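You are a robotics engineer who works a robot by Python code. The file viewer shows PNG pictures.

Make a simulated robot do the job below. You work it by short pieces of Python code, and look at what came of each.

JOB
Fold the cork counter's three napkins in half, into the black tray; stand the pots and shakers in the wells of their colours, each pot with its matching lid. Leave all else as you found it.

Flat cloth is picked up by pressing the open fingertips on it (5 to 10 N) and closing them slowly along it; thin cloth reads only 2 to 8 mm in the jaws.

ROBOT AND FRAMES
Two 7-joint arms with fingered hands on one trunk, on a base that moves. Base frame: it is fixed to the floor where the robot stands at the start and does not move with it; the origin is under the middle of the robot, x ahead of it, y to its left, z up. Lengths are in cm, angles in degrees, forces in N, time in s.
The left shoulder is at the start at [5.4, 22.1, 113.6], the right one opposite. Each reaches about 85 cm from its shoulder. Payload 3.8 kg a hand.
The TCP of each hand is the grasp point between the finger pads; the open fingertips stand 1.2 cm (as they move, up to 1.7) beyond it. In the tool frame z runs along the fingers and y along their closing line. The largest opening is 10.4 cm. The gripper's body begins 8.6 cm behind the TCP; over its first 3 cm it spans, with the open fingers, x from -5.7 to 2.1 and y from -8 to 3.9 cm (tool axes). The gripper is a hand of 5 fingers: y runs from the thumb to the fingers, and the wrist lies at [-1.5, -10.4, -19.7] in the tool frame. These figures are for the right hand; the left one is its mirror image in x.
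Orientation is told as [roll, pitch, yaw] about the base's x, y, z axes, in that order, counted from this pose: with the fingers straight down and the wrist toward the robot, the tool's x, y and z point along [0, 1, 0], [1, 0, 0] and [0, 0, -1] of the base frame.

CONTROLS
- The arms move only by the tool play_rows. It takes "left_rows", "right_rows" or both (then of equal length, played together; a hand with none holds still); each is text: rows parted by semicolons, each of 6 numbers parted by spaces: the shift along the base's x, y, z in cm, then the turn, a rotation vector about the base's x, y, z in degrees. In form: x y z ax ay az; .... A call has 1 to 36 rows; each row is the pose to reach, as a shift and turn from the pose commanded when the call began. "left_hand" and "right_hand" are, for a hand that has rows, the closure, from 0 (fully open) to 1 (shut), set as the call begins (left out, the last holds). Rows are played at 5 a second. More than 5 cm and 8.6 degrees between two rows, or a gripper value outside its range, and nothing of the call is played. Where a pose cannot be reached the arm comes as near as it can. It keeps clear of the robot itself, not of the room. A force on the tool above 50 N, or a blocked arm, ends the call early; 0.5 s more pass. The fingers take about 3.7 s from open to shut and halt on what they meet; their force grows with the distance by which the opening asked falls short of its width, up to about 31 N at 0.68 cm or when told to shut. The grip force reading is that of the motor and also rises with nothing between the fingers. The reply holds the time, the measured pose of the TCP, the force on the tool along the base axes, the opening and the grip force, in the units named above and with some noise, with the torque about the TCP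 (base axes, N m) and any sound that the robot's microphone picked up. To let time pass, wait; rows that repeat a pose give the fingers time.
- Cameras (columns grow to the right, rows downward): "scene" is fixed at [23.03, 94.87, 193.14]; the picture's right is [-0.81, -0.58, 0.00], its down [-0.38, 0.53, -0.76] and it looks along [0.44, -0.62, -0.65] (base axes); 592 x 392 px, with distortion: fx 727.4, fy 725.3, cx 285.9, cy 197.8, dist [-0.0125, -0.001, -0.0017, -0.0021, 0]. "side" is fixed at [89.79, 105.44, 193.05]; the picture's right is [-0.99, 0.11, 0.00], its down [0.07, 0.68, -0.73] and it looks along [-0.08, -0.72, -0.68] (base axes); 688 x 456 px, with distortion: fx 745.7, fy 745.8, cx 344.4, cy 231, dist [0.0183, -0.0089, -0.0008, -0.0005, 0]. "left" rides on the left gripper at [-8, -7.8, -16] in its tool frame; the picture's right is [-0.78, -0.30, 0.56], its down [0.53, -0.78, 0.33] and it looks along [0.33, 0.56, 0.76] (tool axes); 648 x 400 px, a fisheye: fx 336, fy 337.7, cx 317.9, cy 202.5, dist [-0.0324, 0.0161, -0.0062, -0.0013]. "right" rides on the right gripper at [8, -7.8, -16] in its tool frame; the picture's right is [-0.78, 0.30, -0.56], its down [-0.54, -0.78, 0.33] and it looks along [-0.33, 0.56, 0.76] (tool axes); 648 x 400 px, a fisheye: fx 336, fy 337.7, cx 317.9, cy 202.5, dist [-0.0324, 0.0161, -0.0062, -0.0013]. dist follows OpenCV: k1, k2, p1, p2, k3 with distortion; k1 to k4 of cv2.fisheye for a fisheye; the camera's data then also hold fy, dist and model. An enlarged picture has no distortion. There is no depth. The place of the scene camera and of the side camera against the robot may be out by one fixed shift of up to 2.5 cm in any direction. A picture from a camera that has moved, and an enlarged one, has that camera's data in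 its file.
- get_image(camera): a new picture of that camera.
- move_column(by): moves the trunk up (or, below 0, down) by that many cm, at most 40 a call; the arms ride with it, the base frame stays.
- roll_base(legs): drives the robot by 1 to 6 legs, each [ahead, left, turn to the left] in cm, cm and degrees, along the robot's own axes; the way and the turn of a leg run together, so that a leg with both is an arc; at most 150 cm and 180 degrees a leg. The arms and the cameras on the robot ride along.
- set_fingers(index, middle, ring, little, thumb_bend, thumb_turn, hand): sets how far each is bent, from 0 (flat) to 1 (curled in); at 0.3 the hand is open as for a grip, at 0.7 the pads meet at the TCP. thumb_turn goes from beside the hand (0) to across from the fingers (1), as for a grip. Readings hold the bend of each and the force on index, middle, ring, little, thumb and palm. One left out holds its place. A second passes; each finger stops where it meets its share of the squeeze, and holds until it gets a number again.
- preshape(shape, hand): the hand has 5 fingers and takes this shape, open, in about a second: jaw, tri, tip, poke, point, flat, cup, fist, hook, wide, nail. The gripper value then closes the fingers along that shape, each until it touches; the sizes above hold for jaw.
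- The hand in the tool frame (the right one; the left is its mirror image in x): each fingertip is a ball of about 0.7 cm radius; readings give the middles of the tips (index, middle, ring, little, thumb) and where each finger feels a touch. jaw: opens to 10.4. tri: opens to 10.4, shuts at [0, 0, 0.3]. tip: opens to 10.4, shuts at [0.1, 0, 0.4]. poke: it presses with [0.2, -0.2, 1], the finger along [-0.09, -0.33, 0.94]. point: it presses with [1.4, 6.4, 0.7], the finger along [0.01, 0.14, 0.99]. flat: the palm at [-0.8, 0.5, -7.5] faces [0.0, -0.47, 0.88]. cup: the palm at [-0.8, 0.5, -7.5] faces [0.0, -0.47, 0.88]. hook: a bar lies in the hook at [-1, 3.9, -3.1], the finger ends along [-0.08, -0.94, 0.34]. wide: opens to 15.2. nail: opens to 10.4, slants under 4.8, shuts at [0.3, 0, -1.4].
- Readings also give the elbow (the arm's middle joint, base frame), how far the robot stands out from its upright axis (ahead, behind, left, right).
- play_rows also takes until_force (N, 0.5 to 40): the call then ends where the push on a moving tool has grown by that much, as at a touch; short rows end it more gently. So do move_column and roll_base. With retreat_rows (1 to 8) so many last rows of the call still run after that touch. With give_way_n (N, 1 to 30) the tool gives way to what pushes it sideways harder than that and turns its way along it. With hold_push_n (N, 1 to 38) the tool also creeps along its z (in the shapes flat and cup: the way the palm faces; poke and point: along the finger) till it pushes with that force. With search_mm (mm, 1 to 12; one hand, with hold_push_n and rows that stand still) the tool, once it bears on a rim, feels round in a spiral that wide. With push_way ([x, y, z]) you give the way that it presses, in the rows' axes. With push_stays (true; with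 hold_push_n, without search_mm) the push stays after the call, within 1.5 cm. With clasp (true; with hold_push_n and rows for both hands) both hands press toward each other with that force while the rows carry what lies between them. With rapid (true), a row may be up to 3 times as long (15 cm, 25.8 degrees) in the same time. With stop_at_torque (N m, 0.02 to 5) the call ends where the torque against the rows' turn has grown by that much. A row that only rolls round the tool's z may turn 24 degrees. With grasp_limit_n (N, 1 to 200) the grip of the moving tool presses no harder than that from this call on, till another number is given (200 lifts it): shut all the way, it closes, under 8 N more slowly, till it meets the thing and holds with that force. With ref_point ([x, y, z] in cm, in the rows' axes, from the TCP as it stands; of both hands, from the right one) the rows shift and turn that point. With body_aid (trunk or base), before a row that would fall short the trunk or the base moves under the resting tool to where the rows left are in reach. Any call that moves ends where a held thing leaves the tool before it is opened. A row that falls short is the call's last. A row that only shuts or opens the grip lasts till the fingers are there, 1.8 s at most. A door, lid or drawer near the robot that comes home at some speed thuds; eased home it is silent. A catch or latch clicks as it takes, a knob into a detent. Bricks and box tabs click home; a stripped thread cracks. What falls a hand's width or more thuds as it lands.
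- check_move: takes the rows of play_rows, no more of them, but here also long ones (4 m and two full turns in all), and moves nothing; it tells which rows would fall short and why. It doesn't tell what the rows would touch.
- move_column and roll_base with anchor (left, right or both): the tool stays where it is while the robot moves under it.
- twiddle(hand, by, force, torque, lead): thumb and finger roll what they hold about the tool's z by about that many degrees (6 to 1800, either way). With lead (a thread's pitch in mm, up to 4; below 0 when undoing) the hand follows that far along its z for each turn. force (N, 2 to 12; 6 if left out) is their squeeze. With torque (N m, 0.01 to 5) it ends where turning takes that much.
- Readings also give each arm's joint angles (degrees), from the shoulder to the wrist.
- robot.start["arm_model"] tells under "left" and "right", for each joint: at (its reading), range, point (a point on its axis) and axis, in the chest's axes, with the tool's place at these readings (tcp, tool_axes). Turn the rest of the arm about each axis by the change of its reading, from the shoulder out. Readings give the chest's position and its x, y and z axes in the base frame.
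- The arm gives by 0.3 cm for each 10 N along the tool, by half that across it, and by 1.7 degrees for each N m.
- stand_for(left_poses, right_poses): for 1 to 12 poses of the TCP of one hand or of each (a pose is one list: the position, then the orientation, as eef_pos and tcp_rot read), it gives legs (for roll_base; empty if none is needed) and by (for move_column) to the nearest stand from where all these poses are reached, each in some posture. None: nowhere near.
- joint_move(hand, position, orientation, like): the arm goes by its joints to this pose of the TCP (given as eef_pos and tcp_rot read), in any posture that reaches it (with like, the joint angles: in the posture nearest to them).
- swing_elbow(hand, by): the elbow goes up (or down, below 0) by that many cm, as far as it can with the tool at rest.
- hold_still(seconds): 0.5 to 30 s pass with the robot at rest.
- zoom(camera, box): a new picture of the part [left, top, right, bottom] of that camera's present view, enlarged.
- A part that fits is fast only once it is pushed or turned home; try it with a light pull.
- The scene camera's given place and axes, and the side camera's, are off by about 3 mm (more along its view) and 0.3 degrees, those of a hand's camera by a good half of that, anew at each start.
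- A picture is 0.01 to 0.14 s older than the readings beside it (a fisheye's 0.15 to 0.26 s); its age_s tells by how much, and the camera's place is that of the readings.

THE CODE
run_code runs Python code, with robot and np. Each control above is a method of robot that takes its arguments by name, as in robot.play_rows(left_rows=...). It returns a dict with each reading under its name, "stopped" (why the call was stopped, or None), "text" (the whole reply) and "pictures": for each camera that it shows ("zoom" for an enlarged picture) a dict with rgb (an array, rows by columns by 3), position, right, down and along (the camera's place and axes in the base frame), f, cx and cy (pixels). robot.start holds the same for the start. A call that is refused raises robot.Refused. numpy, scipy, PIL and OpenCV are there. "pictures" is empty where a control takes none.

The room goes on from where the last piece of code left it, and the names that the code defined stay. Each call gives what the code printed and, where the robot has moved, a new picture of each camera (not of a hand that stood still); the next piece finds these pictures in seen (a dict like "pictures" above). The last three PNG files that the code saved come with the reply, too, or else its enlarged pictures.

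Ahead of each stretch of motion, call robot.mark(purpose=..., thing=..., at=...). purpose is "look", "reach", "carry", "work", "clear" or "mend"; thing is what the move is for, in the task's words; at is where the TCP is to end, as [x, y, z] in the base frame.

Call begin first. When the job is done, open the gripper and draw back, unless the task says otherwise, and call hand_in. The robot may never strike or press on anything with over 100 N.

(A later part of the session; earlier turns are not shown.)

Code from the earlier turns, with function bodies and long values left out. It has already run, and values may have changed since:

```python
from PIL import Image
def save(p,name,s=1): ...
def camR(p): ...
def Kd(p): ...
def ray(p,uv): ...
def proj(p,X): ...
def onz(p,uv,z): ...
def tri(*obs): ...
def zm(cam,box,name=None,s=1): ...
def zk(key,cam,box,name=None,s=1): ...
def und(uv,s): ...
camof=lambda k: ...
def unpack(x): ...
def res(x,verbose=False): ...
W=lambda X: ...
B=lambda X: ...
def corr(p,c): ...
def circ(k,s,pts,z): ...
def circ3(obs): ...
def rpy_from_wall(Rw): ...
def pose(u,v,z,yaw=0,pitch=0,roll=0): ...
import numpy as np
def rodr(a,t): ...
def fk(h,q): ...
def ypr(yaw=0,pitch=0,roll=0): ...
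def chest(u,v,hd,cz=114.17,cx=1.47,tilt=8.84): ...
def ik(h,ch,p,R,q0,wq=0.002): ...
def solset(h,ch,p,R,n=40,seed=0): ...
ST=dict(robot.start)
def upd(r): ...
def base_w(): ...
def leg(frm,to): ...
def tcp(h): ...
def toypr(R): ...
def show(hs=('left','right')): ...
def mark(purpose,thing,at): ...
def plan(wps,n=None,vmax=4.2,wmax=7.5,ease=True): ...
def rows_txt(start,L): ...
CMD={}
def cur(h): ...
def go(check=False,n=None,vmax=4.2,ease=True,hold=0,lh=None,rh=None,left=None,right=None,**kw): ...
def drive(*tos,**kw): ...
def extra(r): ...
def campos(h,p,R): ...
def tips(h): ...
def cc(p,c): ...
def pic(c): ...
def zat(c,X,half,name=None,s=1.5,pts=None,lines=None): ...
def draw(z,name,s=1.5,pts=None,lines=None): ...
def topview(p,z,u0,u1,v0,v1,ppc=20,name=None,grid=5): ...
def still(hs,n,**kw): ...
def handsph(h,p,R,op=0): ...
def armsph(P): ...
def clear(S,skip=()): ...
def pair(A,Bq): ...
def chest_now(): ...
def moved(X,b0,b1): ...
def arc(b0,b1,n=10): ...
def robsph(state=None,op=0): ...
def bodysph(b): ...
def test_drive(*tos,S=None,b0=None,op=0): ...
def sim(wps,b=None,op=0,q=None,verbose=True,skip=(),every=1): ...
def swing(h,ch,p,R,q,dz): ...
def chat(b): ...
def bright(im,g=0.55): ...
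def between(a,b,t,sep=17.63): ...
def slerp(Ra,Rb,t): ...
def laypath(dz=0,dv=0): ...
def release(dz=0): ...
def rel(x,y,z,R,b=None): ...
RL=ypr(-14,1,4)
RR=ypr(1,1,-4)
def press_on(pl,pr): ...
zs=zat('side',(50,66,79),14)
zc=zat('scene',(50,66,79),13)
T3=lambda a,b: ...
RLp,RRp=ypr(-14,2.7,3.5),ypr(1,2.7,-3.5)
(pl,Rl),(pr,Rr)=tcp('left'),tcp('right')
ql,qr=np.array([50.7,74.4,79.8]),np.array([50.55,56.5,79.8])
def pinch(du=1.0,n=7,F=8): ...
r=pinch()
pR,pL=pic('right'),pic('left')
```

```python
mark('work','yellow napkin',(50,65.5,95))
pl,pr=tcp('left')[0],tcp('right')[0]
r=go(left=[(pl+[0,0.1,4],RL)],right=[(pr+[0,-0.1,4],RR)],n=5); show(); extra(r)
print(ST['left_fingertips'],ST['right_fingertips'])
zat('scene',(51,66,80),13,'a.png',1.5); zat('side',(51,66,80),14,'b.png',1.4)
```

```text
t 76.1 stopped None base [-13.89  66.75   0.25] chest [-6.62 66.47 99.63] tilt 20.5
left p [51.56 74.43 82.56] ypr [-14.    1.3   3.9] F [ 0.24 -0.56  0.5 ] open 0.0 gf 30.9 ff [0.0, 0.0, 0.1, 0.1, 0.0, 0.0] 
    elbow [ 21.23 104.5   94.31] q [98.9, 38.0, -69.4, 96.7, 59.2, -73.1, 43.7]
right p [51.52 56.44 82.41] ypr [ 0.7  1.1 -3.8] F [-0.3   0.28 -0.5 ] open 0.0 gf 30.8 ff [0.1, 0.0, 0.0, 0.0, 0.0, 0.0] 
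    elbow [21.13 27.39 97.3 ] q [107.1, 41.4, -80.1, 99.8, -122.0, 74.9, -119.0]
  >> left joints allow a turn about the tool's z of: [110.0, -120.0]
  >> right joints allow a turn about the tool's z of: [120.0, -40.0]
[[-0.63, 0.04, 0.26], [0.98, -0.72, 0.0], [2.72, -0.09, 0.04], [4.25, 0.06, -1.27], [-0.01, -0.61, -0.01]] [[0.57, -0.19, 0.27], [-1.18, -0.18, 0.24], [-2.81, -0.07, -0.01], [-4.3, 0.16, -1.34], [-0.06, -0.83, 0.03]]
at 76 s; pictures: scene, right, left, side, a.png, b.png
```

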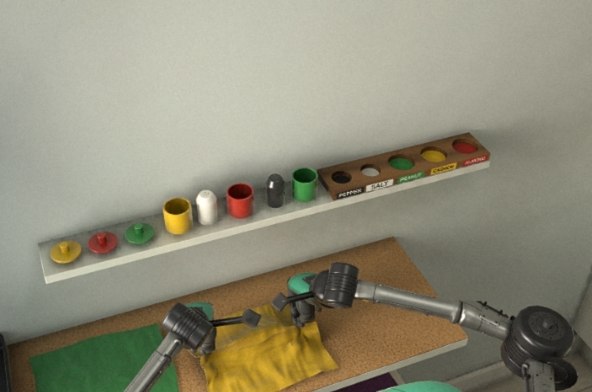

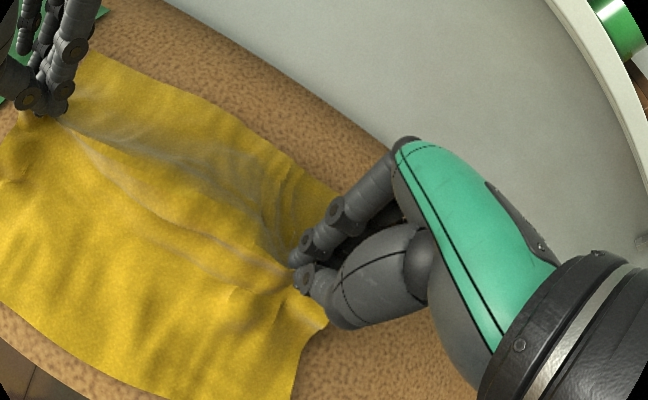

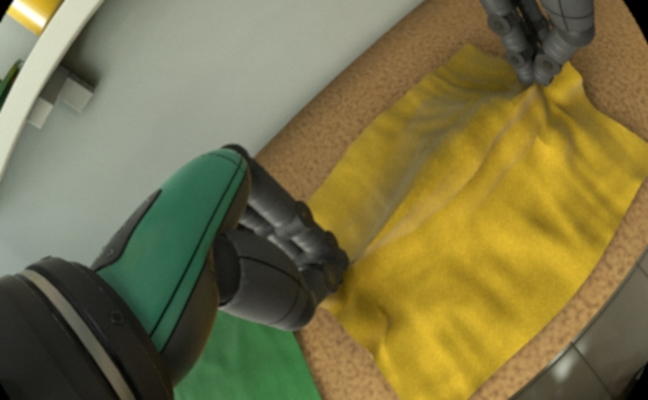

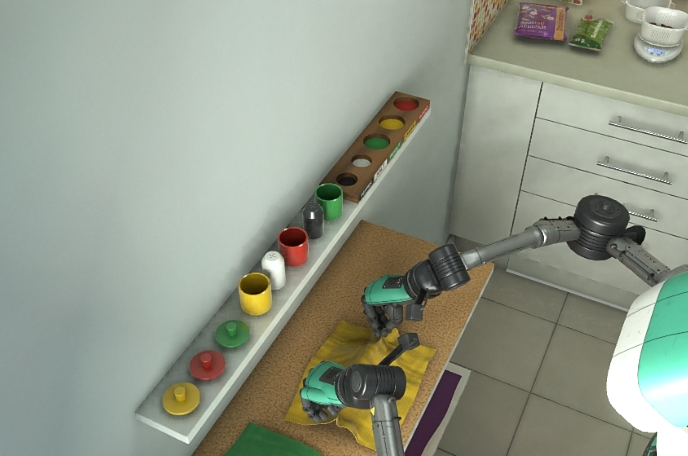

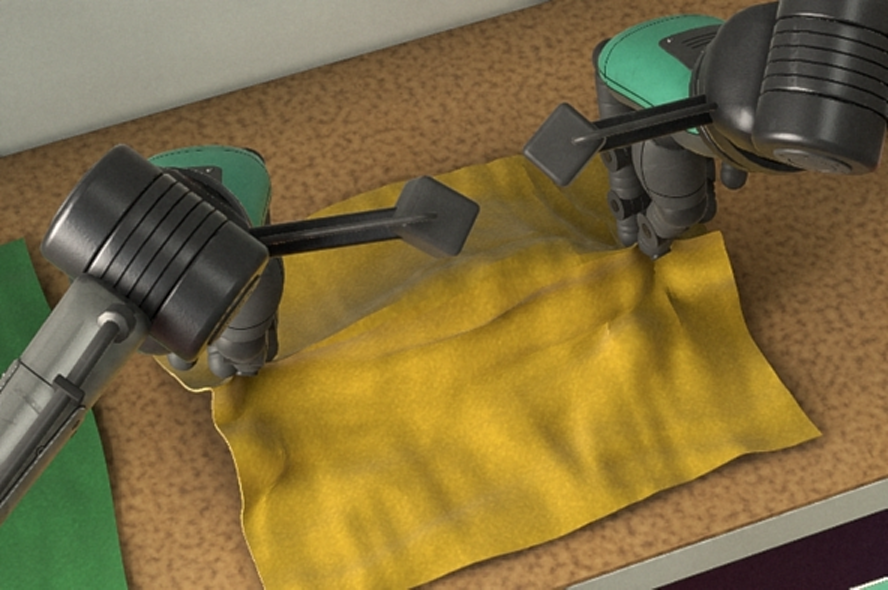

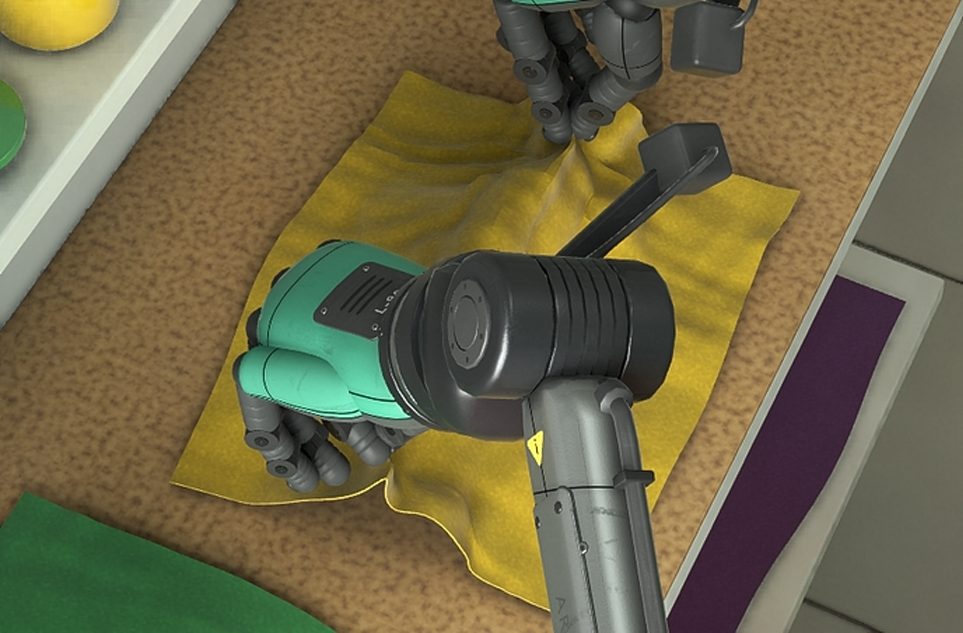

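```python
pl,pr=cur('left')[0],cur('right')[0]
r=go(left=[(pl+[-0.4,0.1,7],RL),(pl+[-3,0.15,12.8],RL)],right=[(pr+[-0.4,-0.1,7],RR),(pr+[-3,-0.15,12.9],RR)],n=8); show(); extra(r)
zc=zat('scene',(49,66,88),13,'a.png',1.7); zs=zat('side',(49,66,88),14,'b.png',1.5)
```

```text
t 78.5 stopped None base [-13.89  66.75   0.25] chest [-6.65 66.48 99.67] tilt 20.5
left p [48.52 74.69 95.24] ypr [-13.9   0.9   3.8] F [-0.08 -1.36  0.3 ] open 0.0 gf 31.8 ff [0.0, 0.1, 0.0, 0.0, 0.0, 0.1] 
    elbow [ 21.94 104.    99.61] q [110.3, 36.3, -62.6, 96.7, 68.9, -87.2, 42.7]
right p [48.45 56.3  95.27] ypr [ 0.6  1.2 -3.8] F [-0.2   1.42 -0.3 ] open 0.0 gf 30.6 ff [0.1, 0.0, 0.1, 0.1, 0.0, 0.0] 
    elbow [ 21.07  27.69 102.39] q [118.3, 40.5, -72.5, 99.9, -111.2, 88.1, -122.2]
  >> left joints allow a turn about the tool's z of: [110.0, -120.0]
  >> right joints allow a turn about the tool's z of: [110.0, -40.0]
at 79 s; pictures: scene, right, left, side, a.png, b.png
```

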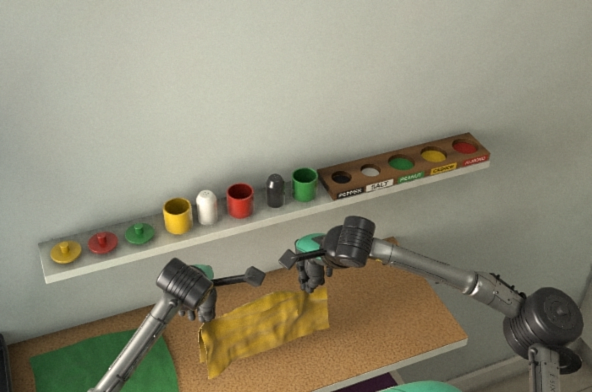

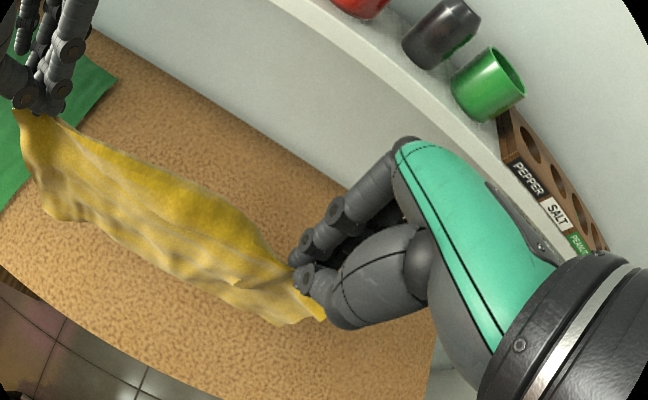

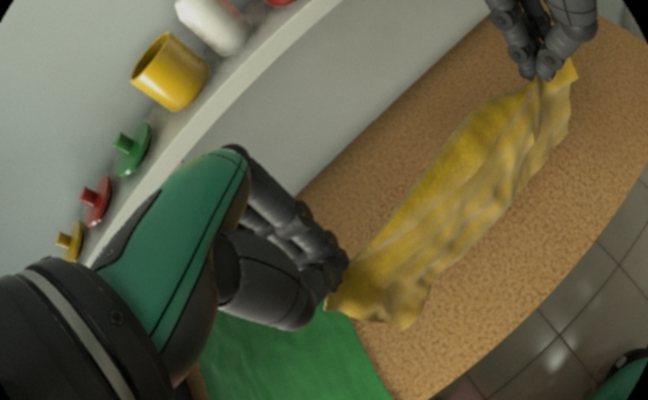

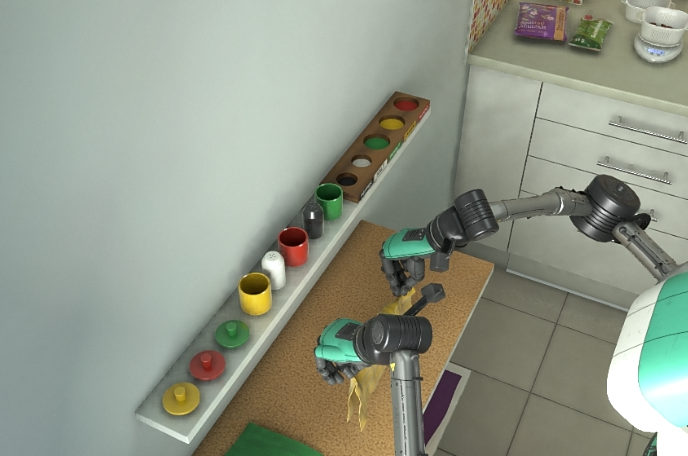

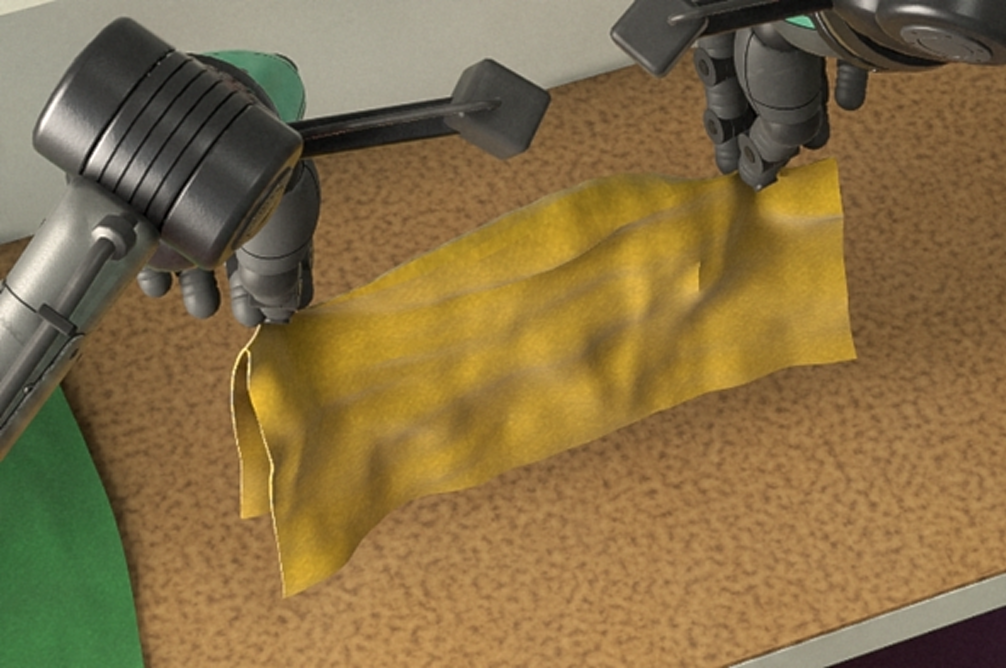

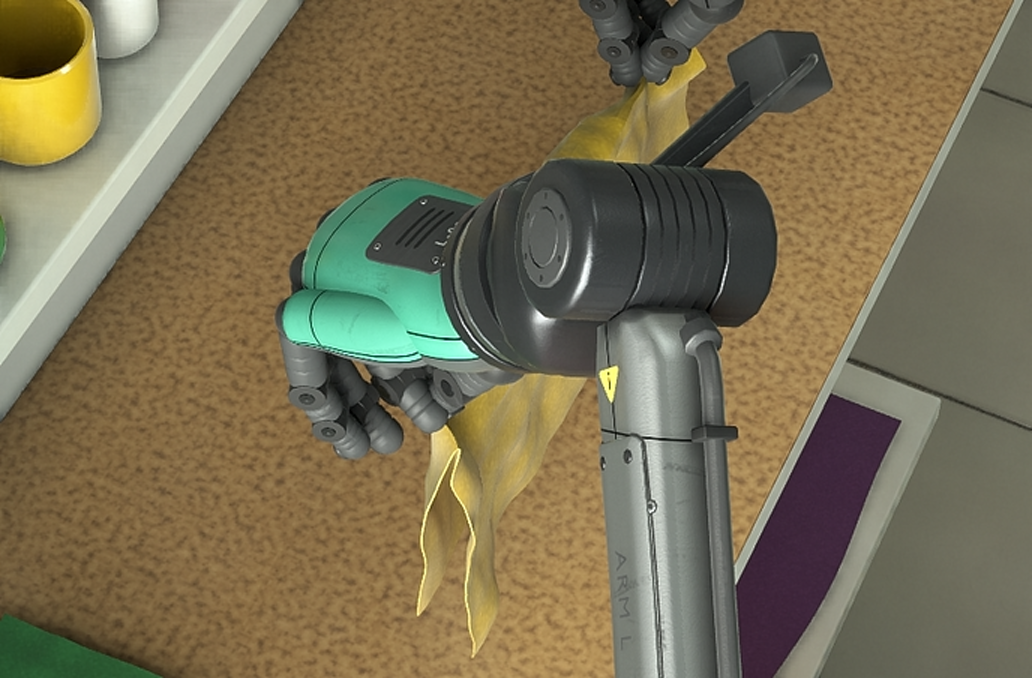

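```python
T3=lambda a,b:tri((zc,und(a,1.7)),(zs,und(b,1.5)))
print('FL',T3((283,598),(472,657)),'\nBL',T3((241,517),(419,615)),'\ntopL',T3((247,350),(458,449)),'\ntopR',T3((835,159),(698,48)))
pL=pic('left'); pR=pic('right')
print('FR',tri((zc,und((857,358),1.7)),(pR,(277,326))))
zl=zat('left',(48,54,88),8,'a.png',1.3); zr=zat('right',(48,60,86),10,'b.png',1.3)
T=(1.0,65.5,59.3)
test_drive(T)
test_drive((-11,66.3,30),T)
```

```text
FL (array([45.94, 76.26, 81.2 ]), [0.06, 0.06]) 
BL (array([47.86, 77.15, 84.2 ]), [0.01, 0.01]) 
topL (array([46.63, 76.44, 95.07]), [0.01, 0.01]) 
topR (array([46.83, 53.55, 95.01]), [0.5, 0.5])
FR (array([47.15, 52.  , 82.88]), [0.25, 0.25])
(1.0, 65.5, 59.3) {'left': (7.7, 'shelf', 14), 'right': (2.3, 'shelf', 14), 'body': (3.9, 'table', 10)}
(-11, 66.3, 30) {'left': (7.9, 'shelf', 14), 'right': (5.4, 'shelf', 14), 'body': (5.7, 'table', 10)}
(1.0, 65.5, 59.3) {'left': (12.3, 'trayN', 4), 'right': (2.8, 'shelf', 33), 'body': (3.9, 'table', 10)}
at 80 s; pictures: a.png, b.png
```

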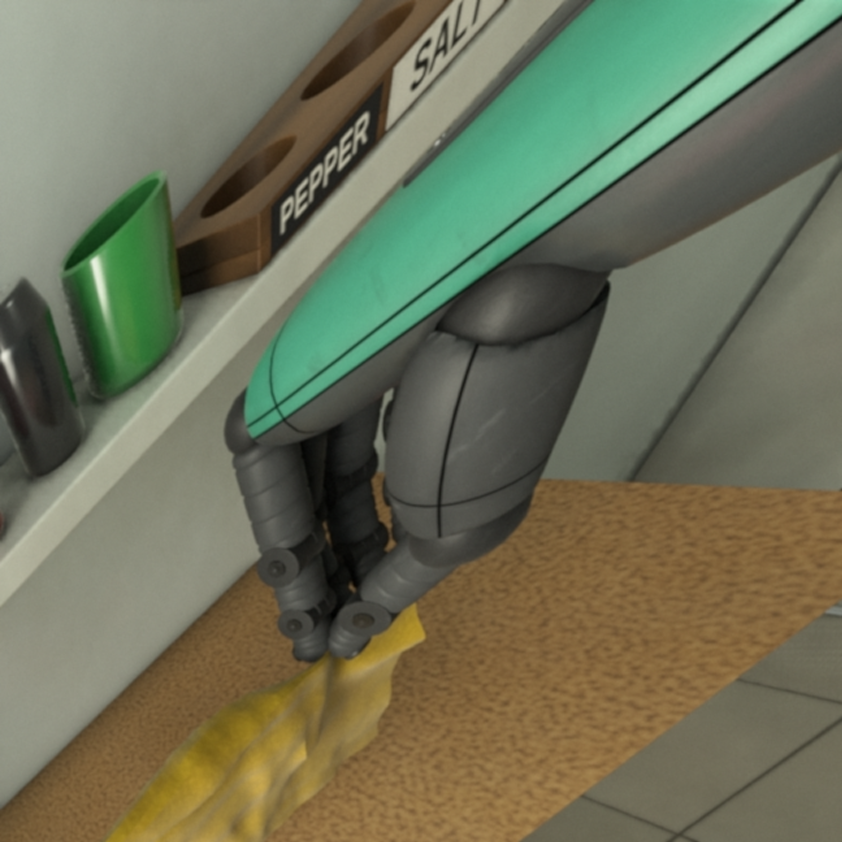

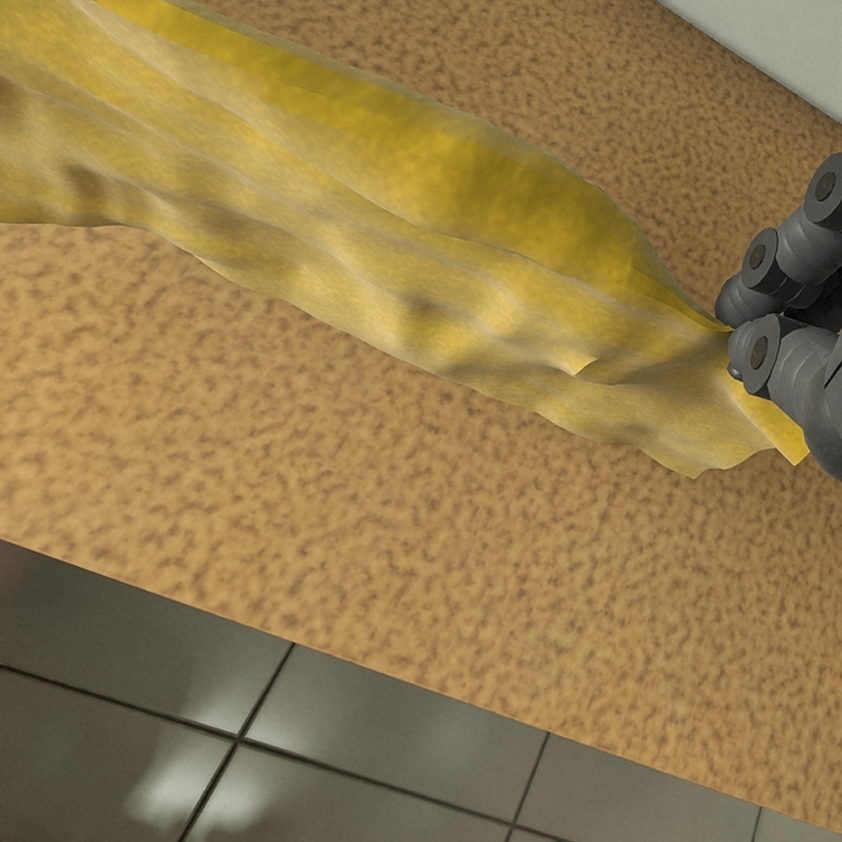

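```python
uL,uR=45.0,63.25
T=(1.2,65.6,59.5)
LY=lambda p,l=7:ypr(58,p,l); RY=lambda p,l=13:ypr(64,p,l)
_=sim({'left':[((uL,127.5,97),LY(22)),((uL,127.3,93),LY(22)),((uL,122,88.5),LY(17)),((uL,115.7,82.3),LY(10,5))],'right':[((uR,127.5,97),RY(22)),((uR,127.3,92),RY(22)),((uR,121,88.5),RY(17)),((uR,114.5,82.3),RY(10))]},b=T,every=2)
```

```text
l [ 27. 124.  95.] e0.0 H(17.0, 'trayFr', 0) A(17.7, 'table', 0) el[-12. 115. 100.]| r [ 43. 115.  96.] e0.0 H(12.6, 'trayFr', 25) A(2.7, 'shelf', 0) el[ 53.  76. 102.]| (1.9, (31, 31))
 l [ 31. 124.  96.] e0.0 H(15.2, 'trayFr', 0) A(18.1, 'table', 0) el[ -9. 115. 100.]| r [ 48. 117.  96.] e0.0 H(14.1, 'trayN', 25) A(3.0, 'shelf', 0) el[ 52.  76. 103.]| (1.2, (31, 31))
 l [ 35. 125.  96.] e0.0 H(14.1, 'trayFr', 0) A(18.4, 'table', 0) el[ -6. 115. 100.]| r [ 52. 120.  96.] e0.0 H(12.6, 'wall', 14) A(3.5, 'shelf', 0) el[ 52.  77. 103.]| (1.4, (31, 31))
 l [ 38. 126.  97.] e0.0 H(13.7, 'trayFr', 25) A(18.7, 'table', 0) el[ -4. 114. 101.]| r [ 56. 123.  97.] e0.0 H(9.4, 'wall', 14) A(4.1, 'shelf', 0) el[ 51.  78. 103.]| (2.2, (31, 31))
 l [ 41. 127.  97.] e0.0 H(13.6, 'trayFr', 25) A(18.8, 'table', 7) el[ -2. 113. 101.]| r [ 59. 125.  97.] e0.0 H(6.7, 'wall', 14) A(4.7, 'shelf', 0) el[ 51.  79. 102.]| (3.2, (31, 31))
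 l [ 43. 127.  97.] e0.0 H(13.8, 'trayFr', 25) A(18.9, 'table', 7) el[  0. 113. 101.]| r [ 61. 126.  97.] e0.0 H(4.7, 'wall', 12) A(5.4, 'shelf', 0) el[ 50.  80. 102.]| (3.6, (22, 31))
 l [ 44. 127.  97.] e0.0 H(13.9, 'trayF', 25) A(18.9, 'table', 7) el[  1. 112. 101.]| r [ 62. 127.  97.] e0.0 H(3.2, 'wall', 12) A(5.9, 'shelf', 0) el[ 49.  81. 102.]| (3.1, (19, 31))
 l [ 45. 127.  97.] e0.0 H(13.9, 'trayF', 25) A(19.0, 'table', 7) el[  2. 112. 101.]| r [ 63. 127.  97.] e0.0 H(2.5, 'wall', 12) A(6.2, 'shelf', 1) el[ 49.  82. 102.]| (2.9, (19, 31))
 l [ 45. 127.  96.] e0.0 H(12.6, 'trayF', 25) A(18.6, 'table', 0) el[  2. 112. 101.]| r [ 63. 127.  95.] e0.0 H(2.5, 'wall', 12) A(5.6, 'shelf', 1) el[ 49.  81. 102.]| (2.8, (19, 31))
 l [ 45. 127.  93.] e0.0 H(9.6, 'trayF', 25) A(17.0, 'table', 0) el[  1. 112.  99.]| r [ 63. 127.  92.] e0.0 H(2.5, 'wall', 12) A(4.7, 'shelf', 3) el[ 50.  81. 100.]| (2.8, (19, 31))
 l [ 45. 125.  91.] e0.0 H(7.8, 'trayF', 8) A(16.2, 'table', 0) el[  1. 112.  98.]| r [ 63. 124.  90.] e0.0 H(2.4, 'wall', 12) A(3.6, 'shelf', 0) el[52. 78. 99.]| (3.0, (19, 31))
 l [ 45. 122.  88.] e0.0 H(5.9, 'trayFr', 8) A(15.4, 'table', 0) el[  2. 112.  97.]| r [ 63. 121.  88.] e0.0 H(2.4, 'wall', 12) A(2.2, 'shelf', 0) el[53. 75. 99.]| (3.3, (19, 31))
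 l [ 45. 120.  86.] e0.0 H(3.8, 'trayFr', 8) A(14.6, 'table', 0) el[  2. 112.  97.]| r [ 63. 118.  86.] e0.0 H(2.3, 'wall', 14) A(1.5, 'shelf', 0) el[54. 73. 98.]| (3.2, (22, 31))
 l [ 45. 117.  84.] e0.0 H(2.0, 'trayFr', 8) A(13.7, 'table', 0) el[  3. 111.  96.]| r [ 63. 116.  84.] e0.0 H(2.2, 'wall', 14) A(1.2, 'shelf', 0) el[54. 71. 98.]| (3.0, (22, 31))
 l [ 45. 116.  82.] e0.0 H(0.6, 'trayFr', 12) A(13.2, 'table', 0) el[  3. 111.  95.]| r [ 63. 114.  82.] e0.0 H(1.1, 'trayN', 26) A(1.1, 'shelf', 0) el[55. 70. 97.]| (2.7, (22, 31))
{'left': array([103.,   5., -79.,  81.,  38., -80.,  75.]), 'right': array([ 107.,   52.,  -82.,   87., -128.,   60., -147.])}
at 80 s; pictures: none, as the robot has not moved
```

```python
T=(0.4,65.5,59.3)
mark('carry','yellow napkin',(54.2,115,82.3))
pl,pr=cur('left')[0],cur('right')[0]
r=go(left=[(pl+[0,-0.1,1.9],RL)],right=[(pr+[0,0.08,1.9],RR)],n=2)
test_drive((-11,66.3,30),T)
r=drive((-11,66.3,30),T); show(); extra(r)
pl,pr=tcp('left')[0],tcp('right')[0]
A_=(pl,pr); B_=(np.array([uL,126.8,97]),np.array([uR,126.8,97]))
wl=[];wr=[]
for t in(0.33,0.66,0.95):
    a,b=between(A_,B_,t,18.2); wl.append((a,slerp(tcp('left')[1],LY(20),t))); wr.append((b,slerp(tcp('right')[1],RY(20),t)))
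wl.append(((uL,126.8,95),LY(20))); wr.append(((uR,126.8,95),RY(20)))
_=sim(dict(left=wl,right=wr),every=3)
_=go(check=True,left=wl,right=wr)
```

```text
(-11, 66.3, 30) {'left': (7.9, 'shelf', 14), 'right': (5.5, 'shelf', 14), 'body': (5.7, 'table', 10)}
(0.4, 65.5, 59.3) {'left': (14.2, 'trayN', 4), 'right': (3.8, 'shelf', 33), 'body': (3.9, 'table', 10)}
t 84.1 stopped None base [ 0.25 64.83 59.65] chest [ 4.09 71.43 99.65] tilt 20.5
left p [ 25.54 122.91  97.24] ypr [45.1  0.9  3.9] F [ 0.79 -0.68  0.5 ] open 0.0 gf 31.2 ff [0.1, 0.0, 0.0, 0.1, 0.0, 0.0] 
    elbow [-12.61 115.19 100.52] q [112.2, 34.9, -61.6, 94.5, 69.9, -89.0, 41.9]
right p [ 41.07 113.51  97.21] ypr [59.6  1.2 -3.7] F [-0.97  0.21  0.2 ] open 0.0 gf 31.2 ff [0.1, 0.1, 0.0, 0.0, 0.0, 0.1] 
    elbow [ 51.26  75.76 103.29] q [120.0, 39.2, -71.6, 97.9, -109.9, 89.8, -123.2]
 l [ 26. 123.  97.] e0.0 H(19.1, 'trayFr', 0) A(18.5, 'table', 0) el[-12. 115. 100.]| r [ 42. 114.  97.] e0.0 H(14.2, 'trayFr', 0) A(4.1, 'shelf', 0) el[ 51.  76. 103.]| (1.9, (31, 31))
 l [ 31. 124.  97.] e0.0 H(16.4, 'trayFr', 0) A(18.7, 'table', 0) el[ -9. 115. 101.]| r [ 48. 117.  97.] e0.0 H(15.0, 'trayN', 25) A(4.3, 'shelf', 0) el[ 51.  76. 103.]| (1.5, (31, 31))
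 l [ 36. 125.  97.] e0.0 H(14.5, 'trayFr', 0) A(18.9, 'table', 7) el[ -5. 114. 101.]| r [ 54. 121.  97.] e0.0 H(10.9, 'wall', 14) A(4.9, 'shelf', 0) el[ 50.  78. 103.]| (2.1, (31, 31))
 l [ 42. 126.  97.] e0.0 H(13.9, 'trayFr', 25) A(19.0, 'table', 7) el[ -0. 112. 101.]| r [ 60. 125.  97.] e0.0 H(5.4, 'wall', 14) A(6.4, 'shelf', 0) el[ 49.  80. 103.]| (3.8, (31, 31))
 l [ 45. 127.  95.] e0.0 H(12.0, 'trayF', 25) A(18.7, 'table', 0) el[  2. 111. 101.]| r [ 63. 127.  95.] e0.0 H(2.4, 'wall', 12) A(6.5, 'shelf', 2) el[ 48.  81. 102.]| (2.8, (19, 31))
{'left': array([114.,   5., -74.,  64.,  40., -70.,  62.]), 'right': array([ 116.,   27.,  -78.,   51., -125.,   54., -161.])}
9 rows; every row is in reach
left fingertips at the last pose, as now bent (base frame): [[106.8, 81.8, 94.7], [105.5, 82.9, 94.6], [105.3, 84.7, 94.6], [104.3, 86.2, 95.6], [106.0, 82.0, 94.7]]
right fingertips at the last pose, as now bent (base frame): [[121.5, 72.8, 94.5], [122.4, 71.4, 94.8], [123.1, 70.1, 95.5], [123.6, 69.0, 97.2], [121.3, 71.9, 94.6]]
at 84 s; pictures: scene, right, left, side
```

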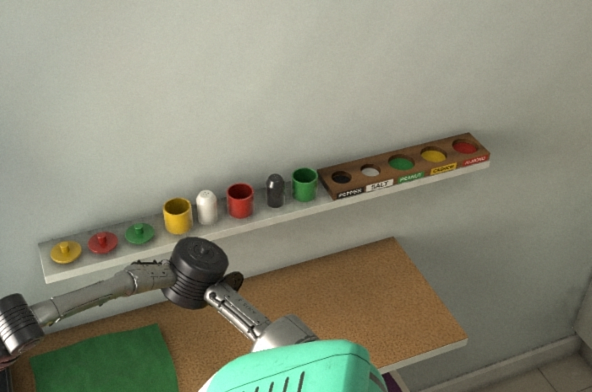

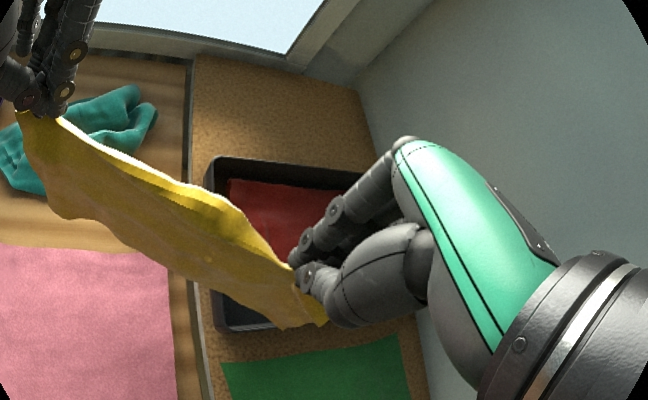

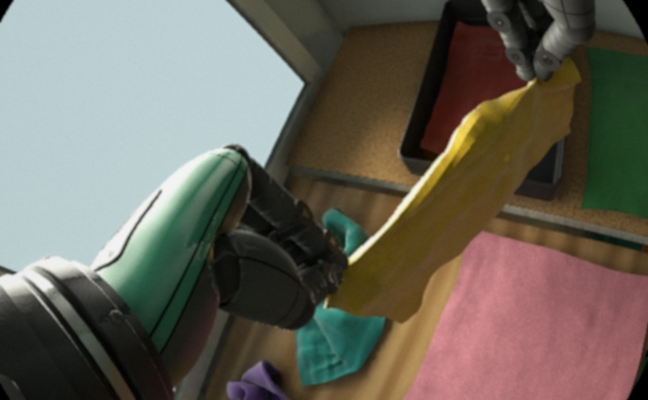

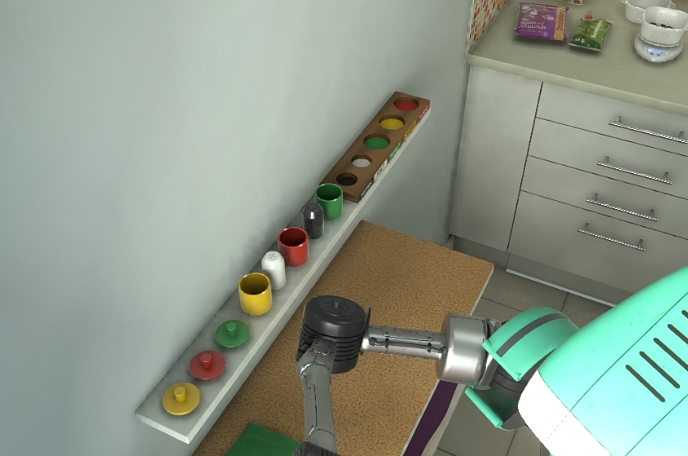

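```python
r=go(left=wl,right=wr,vmax=2.8); show(); extra(r)
zr=zat('right',(52,124,84),10,'a.png',1.5); zl=zat('left',(52,124,84),13,'b.png',1.5)
```

```text
t 88.0 stopped None base [ 0.27 64.83 59.65] chest [ 4.16 71.46 99.65] tilt 20.5
left p [ 45.03 126.83  94.87] ypr [57.9 20.2  6.9] F [ 1.41 -0.16  0.5 ] open 0.0 gf 31.6 ff [0.1, 0.0, 0.0, 0.0, 0.0, 0.0] 
    elbow [  1.91 111.1  100.39] q [113.0, 5.4, -73.0, 64.4, 39.3, -70.4, 62.2]
right p [ 63.31 126.85  94.98] ypr [64.  19.9 13. ] F [-1.56 -0.17 -0.4 ] open 0.0 gf 31.1 ff [0.0, 0.1, 0.0, 0.0, 0.0, 0.1] 
    elbow [ 47.92  81.49 101.81] q [116.5, 26.6, -77.8, 51.0, -124.8, 54.2, -161.3]
  >> left joints allow a turn about the tool's z of: [80.0, -50.0]
  >> right joints allow a turn about the tool's z of: [60.0, 0.0]
at 88 s; pictures: scene, right, left, side, a.png, b.png
```

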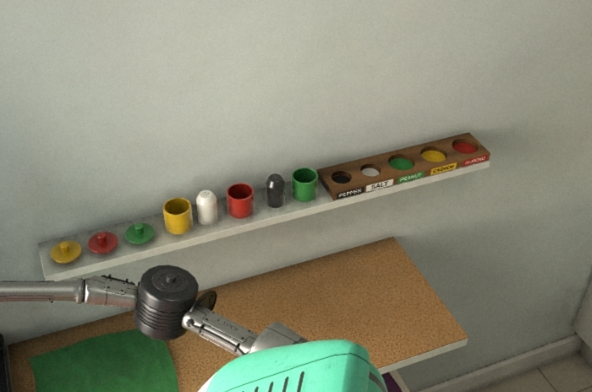

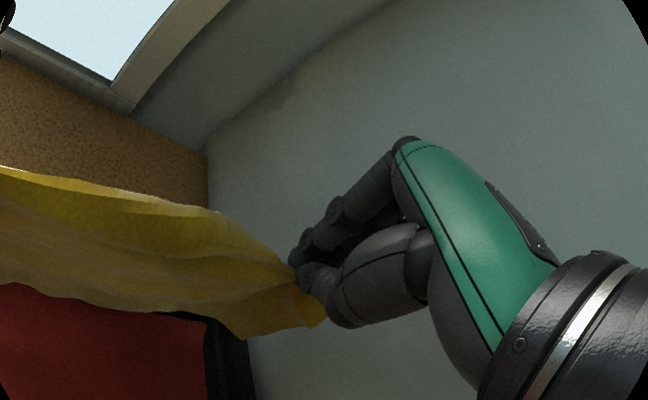

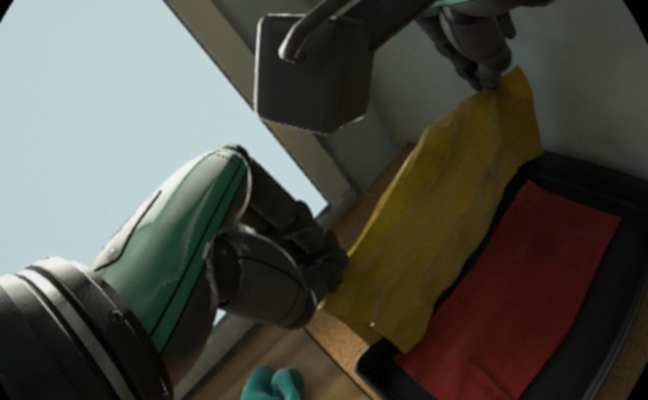

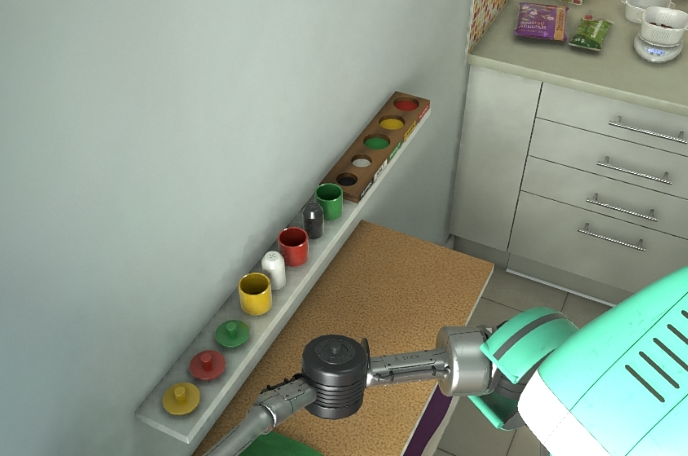

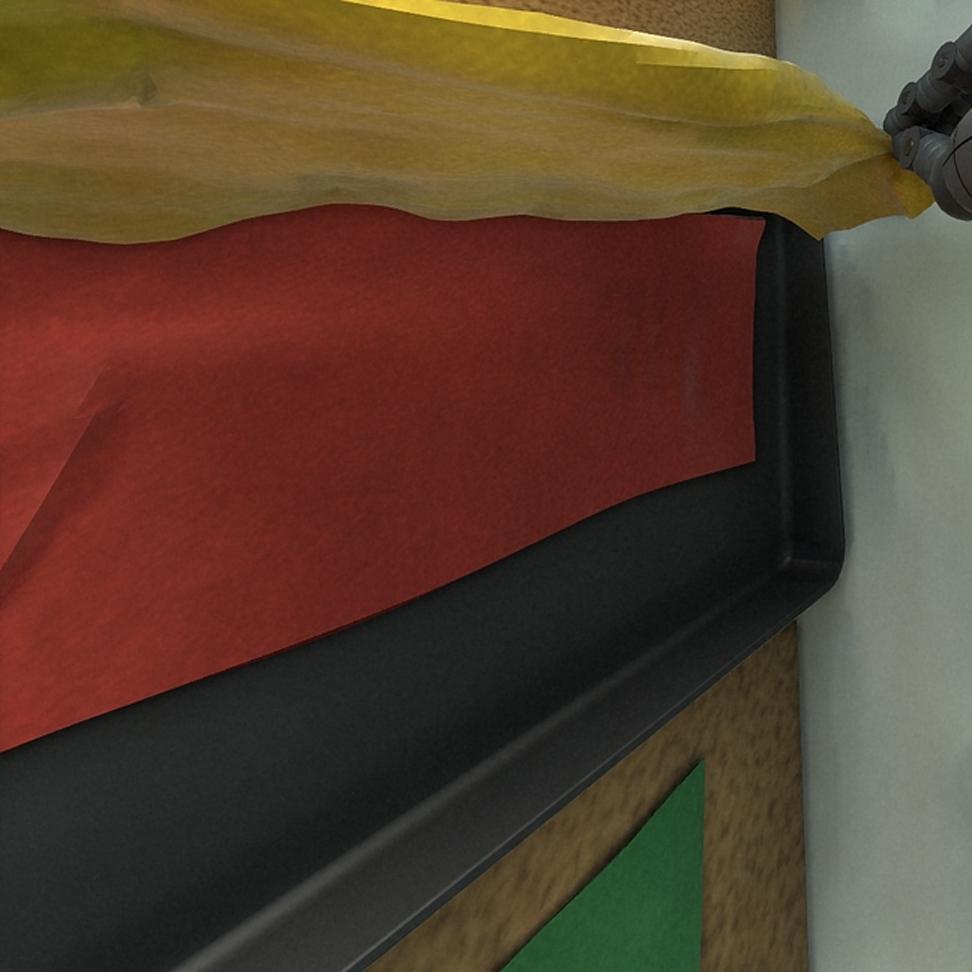

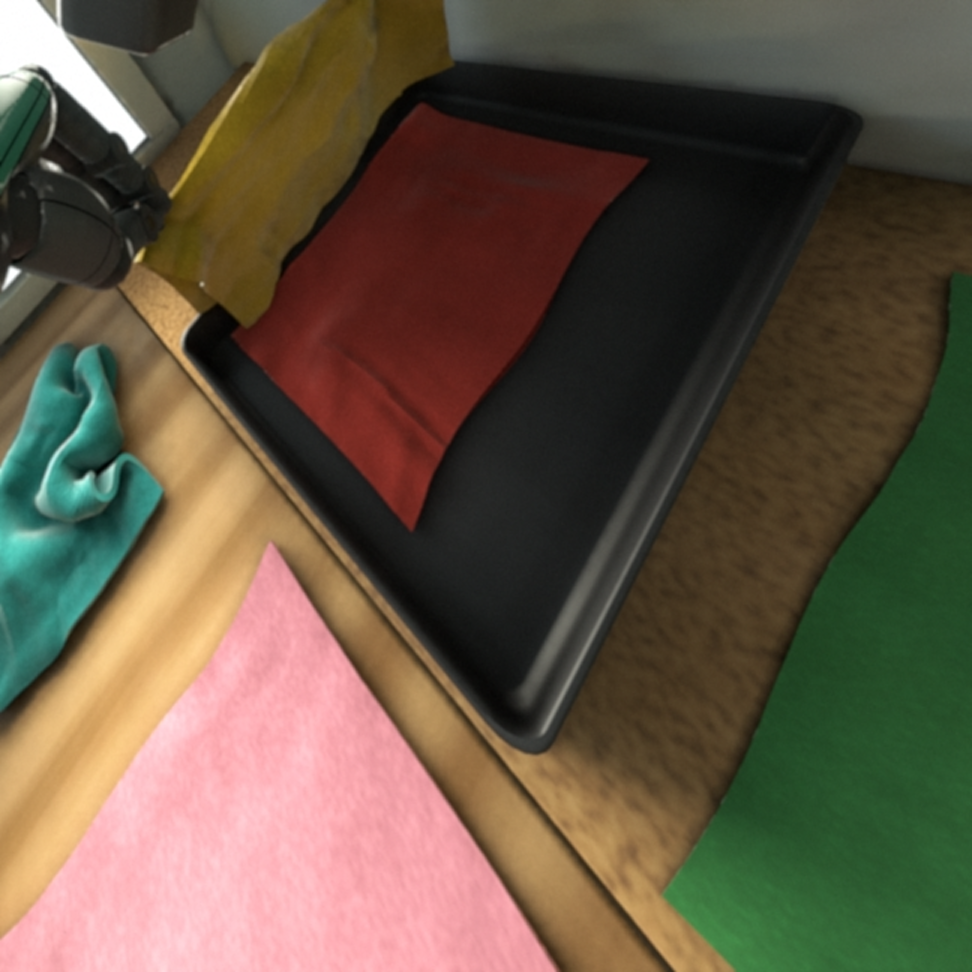

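```python
print('right corner',tri((zr,und((820,239),1.5)),(zl,und((453,64),1.5))))
print('left corner',onz(zl,und((247,327),1.5),80.9))
for z in (81.2,81.7,82.2): print(z,onz(zr,und([(120,243),(350,205),(450,219),(600,219),(745,208)],1.5),z)[:,:2].round(1).tolist(), onz(zl,und([(272,295),(290,255),(330,205),(380,120)],1.5),z)[:,:2].round(1).tolist())
print('red',onz(zl,und([(232,336),(414,531),(648,160),(425,103)],1.5),78.8))
```

```text
right corner (array([ 68.01, 124.9 ,  83.41]), [0.14, 0.14])
left corner [ 44.39 126.49  80.9 ]
81.2 [[45.5, 125.8], [49.1, 126.9], [51.6, 126.5], [56.6, 126.6], [64.1, 127.3]] [[47.1, 126.3], [50.2, 127.0], [55.0, 126.9], [63.5, 127.9]]
81.7 [[45.6, 125.7], [49.1, 126.8], [51.5, 126.4], [56.4, 126.4], [63.8, 127.1]] [[47.1, 126.0], [50.1, 126.7], [54.8, 126.7], [63.1, 127.6]]
82.2 [[45.6, 125.6], [49.0, 126.7], [51.5, 126.2], [56.2, 126.3], [63.4, 127.0]] [[47.0, 125.8], [50.0, 126.5], [54.6, 126.4], [62.8, 127.4]]
red [[ 43.22 128.04  78.8 ]
 [ 42.58 115.44  78.8 ]
 [ 66.89 115.04  78.8 ]
 [ 67.99 127.12  78.8 ]]
at 88 s; pictures: none, as the robot has not moved
```

```python
uL,uR=44.3,62.45
L=[(126.7,93.2,20,7),(125.8,91.3,19,7),(124.6,89.9,18,7),(121.5,88.5,16,6.5),(118.5,86.0,14,6),(116.7,83.7,12,5),(116.0,82.4,11,4)]
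Rr=[(126.7,93.3,20),(126.3,91.5,19),(124.7,90.6,18),(121.1,89.3,16),(117.7,86.5,14),(115.6,83.8,12),(114.9,82.3,11)]
lay=dict(left=[((uL,v,z),LY(p,l)) for v,z,p,l in L],right=[((uR,v,z),RY(p)) for v,z,p in Rr])
_=sim(lay,every=3)
r=go(**lay,vmax=1.8); show(); extra(r)
pR,pL=pic('right'),pic('left')
zr=zat('right',(53,121,79),11,'a.png',1.5); zl=zat('left',(53,121,79),11,'b.png',1.5)
Image.fromarray(bright(np.hstack([topview(p,79.2,36,73,104,135,18) for p in(pL,pR)]),0.7)).save('c.png')
```

```text
l [ 45. 127.  94.] e0.0 H(11.1, 'trayF', 25) A(17.9, 'table', 0) el[  1. 111. 100.]| r [ 63. 127.  94.] e0.0 H(3.0, 'wall', 12) A(6.3, 'shelf', 2) el[ 48.  81. 101.]| (2.8, (19, 31))
 l [ 44. 123.  89.] e0.0 H(6.6, 'trayFr', 8) A(15.8, 'table', 0) el[  1. 112.  98.]| r [ 62. 123.  90.] e0.0 H(3.2, 'wall', 12) A(4.6, 'shelf', 0) el[ 51.  78. 100.]| (2.9, (19, 31))
 l [ 44. 119.  86.] e0.0 H(3.4, 'trayFr', 8) A(14.5, 'table', 0) el[  1. 111.  96.]| r [ 62. 118.  87.] e0.0 H(3.1, 'wall', 14) A(2.5, 'shelf', 0) el[53. 73. 98.]| (2.9, (22, 31))
 l [ 44. 116.  82.] e0.0 H(0.7, 'trayFr', 12) A(13.3, 'table', 0) el[  2. 111.  95.]| r [ 62. 115.  82.] e0.0 H(1.3, 'trayN', 26) A(2.2, 'shelf', 0) el[54. 71. 97.]| (2.4, (22, 31))
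{'left': array([104.,   5., -79.,  80.,  37., -80.,  75.]), 'right': array([ 106.,   51.,  -82.,   86., -129.,   59., -147.])}
t 91.4 stopped None base [ 0.27 64.83 59.65] chest [ 4.19 71.49 99.56] tilt 20.6
left p [ 44.3  116.08  82.28] ypr [58.2 10.9  3.7] F [1.3  0.01 0.3 ] open 0.0 gf 31.1 ff [0.1, 0.1, 0.1, 0.0, 0.1, 0.0] 
    elbow [  2.33 110.79  95.4 ] q [104.1, 4.5, -80.0, 79.4, 37.1, -80.3, 74.9]
right p [ 62.48 114.93  82.22] ypr [64.1 11.1 13. ] F [-1.44  0.02 -0.1 ] open 0.0 gf 31.1 ff [0.0, 0.1, 0.0, 0.0, 0.1, 0.0] 
    elbow [53.59 70.5  97.01] q [106.0, 51.3, -81.6, 86.3, -128.9, 59.0, -147.0]
  >> left joints allow a turn about the tool's z of: [110.0, -60.0]
  >> right joints allow a turn about the tool's z of: [110.0, -10.0]
at 91 s; pictures: scene, right, left, side, a.png, b.png, c.png
```

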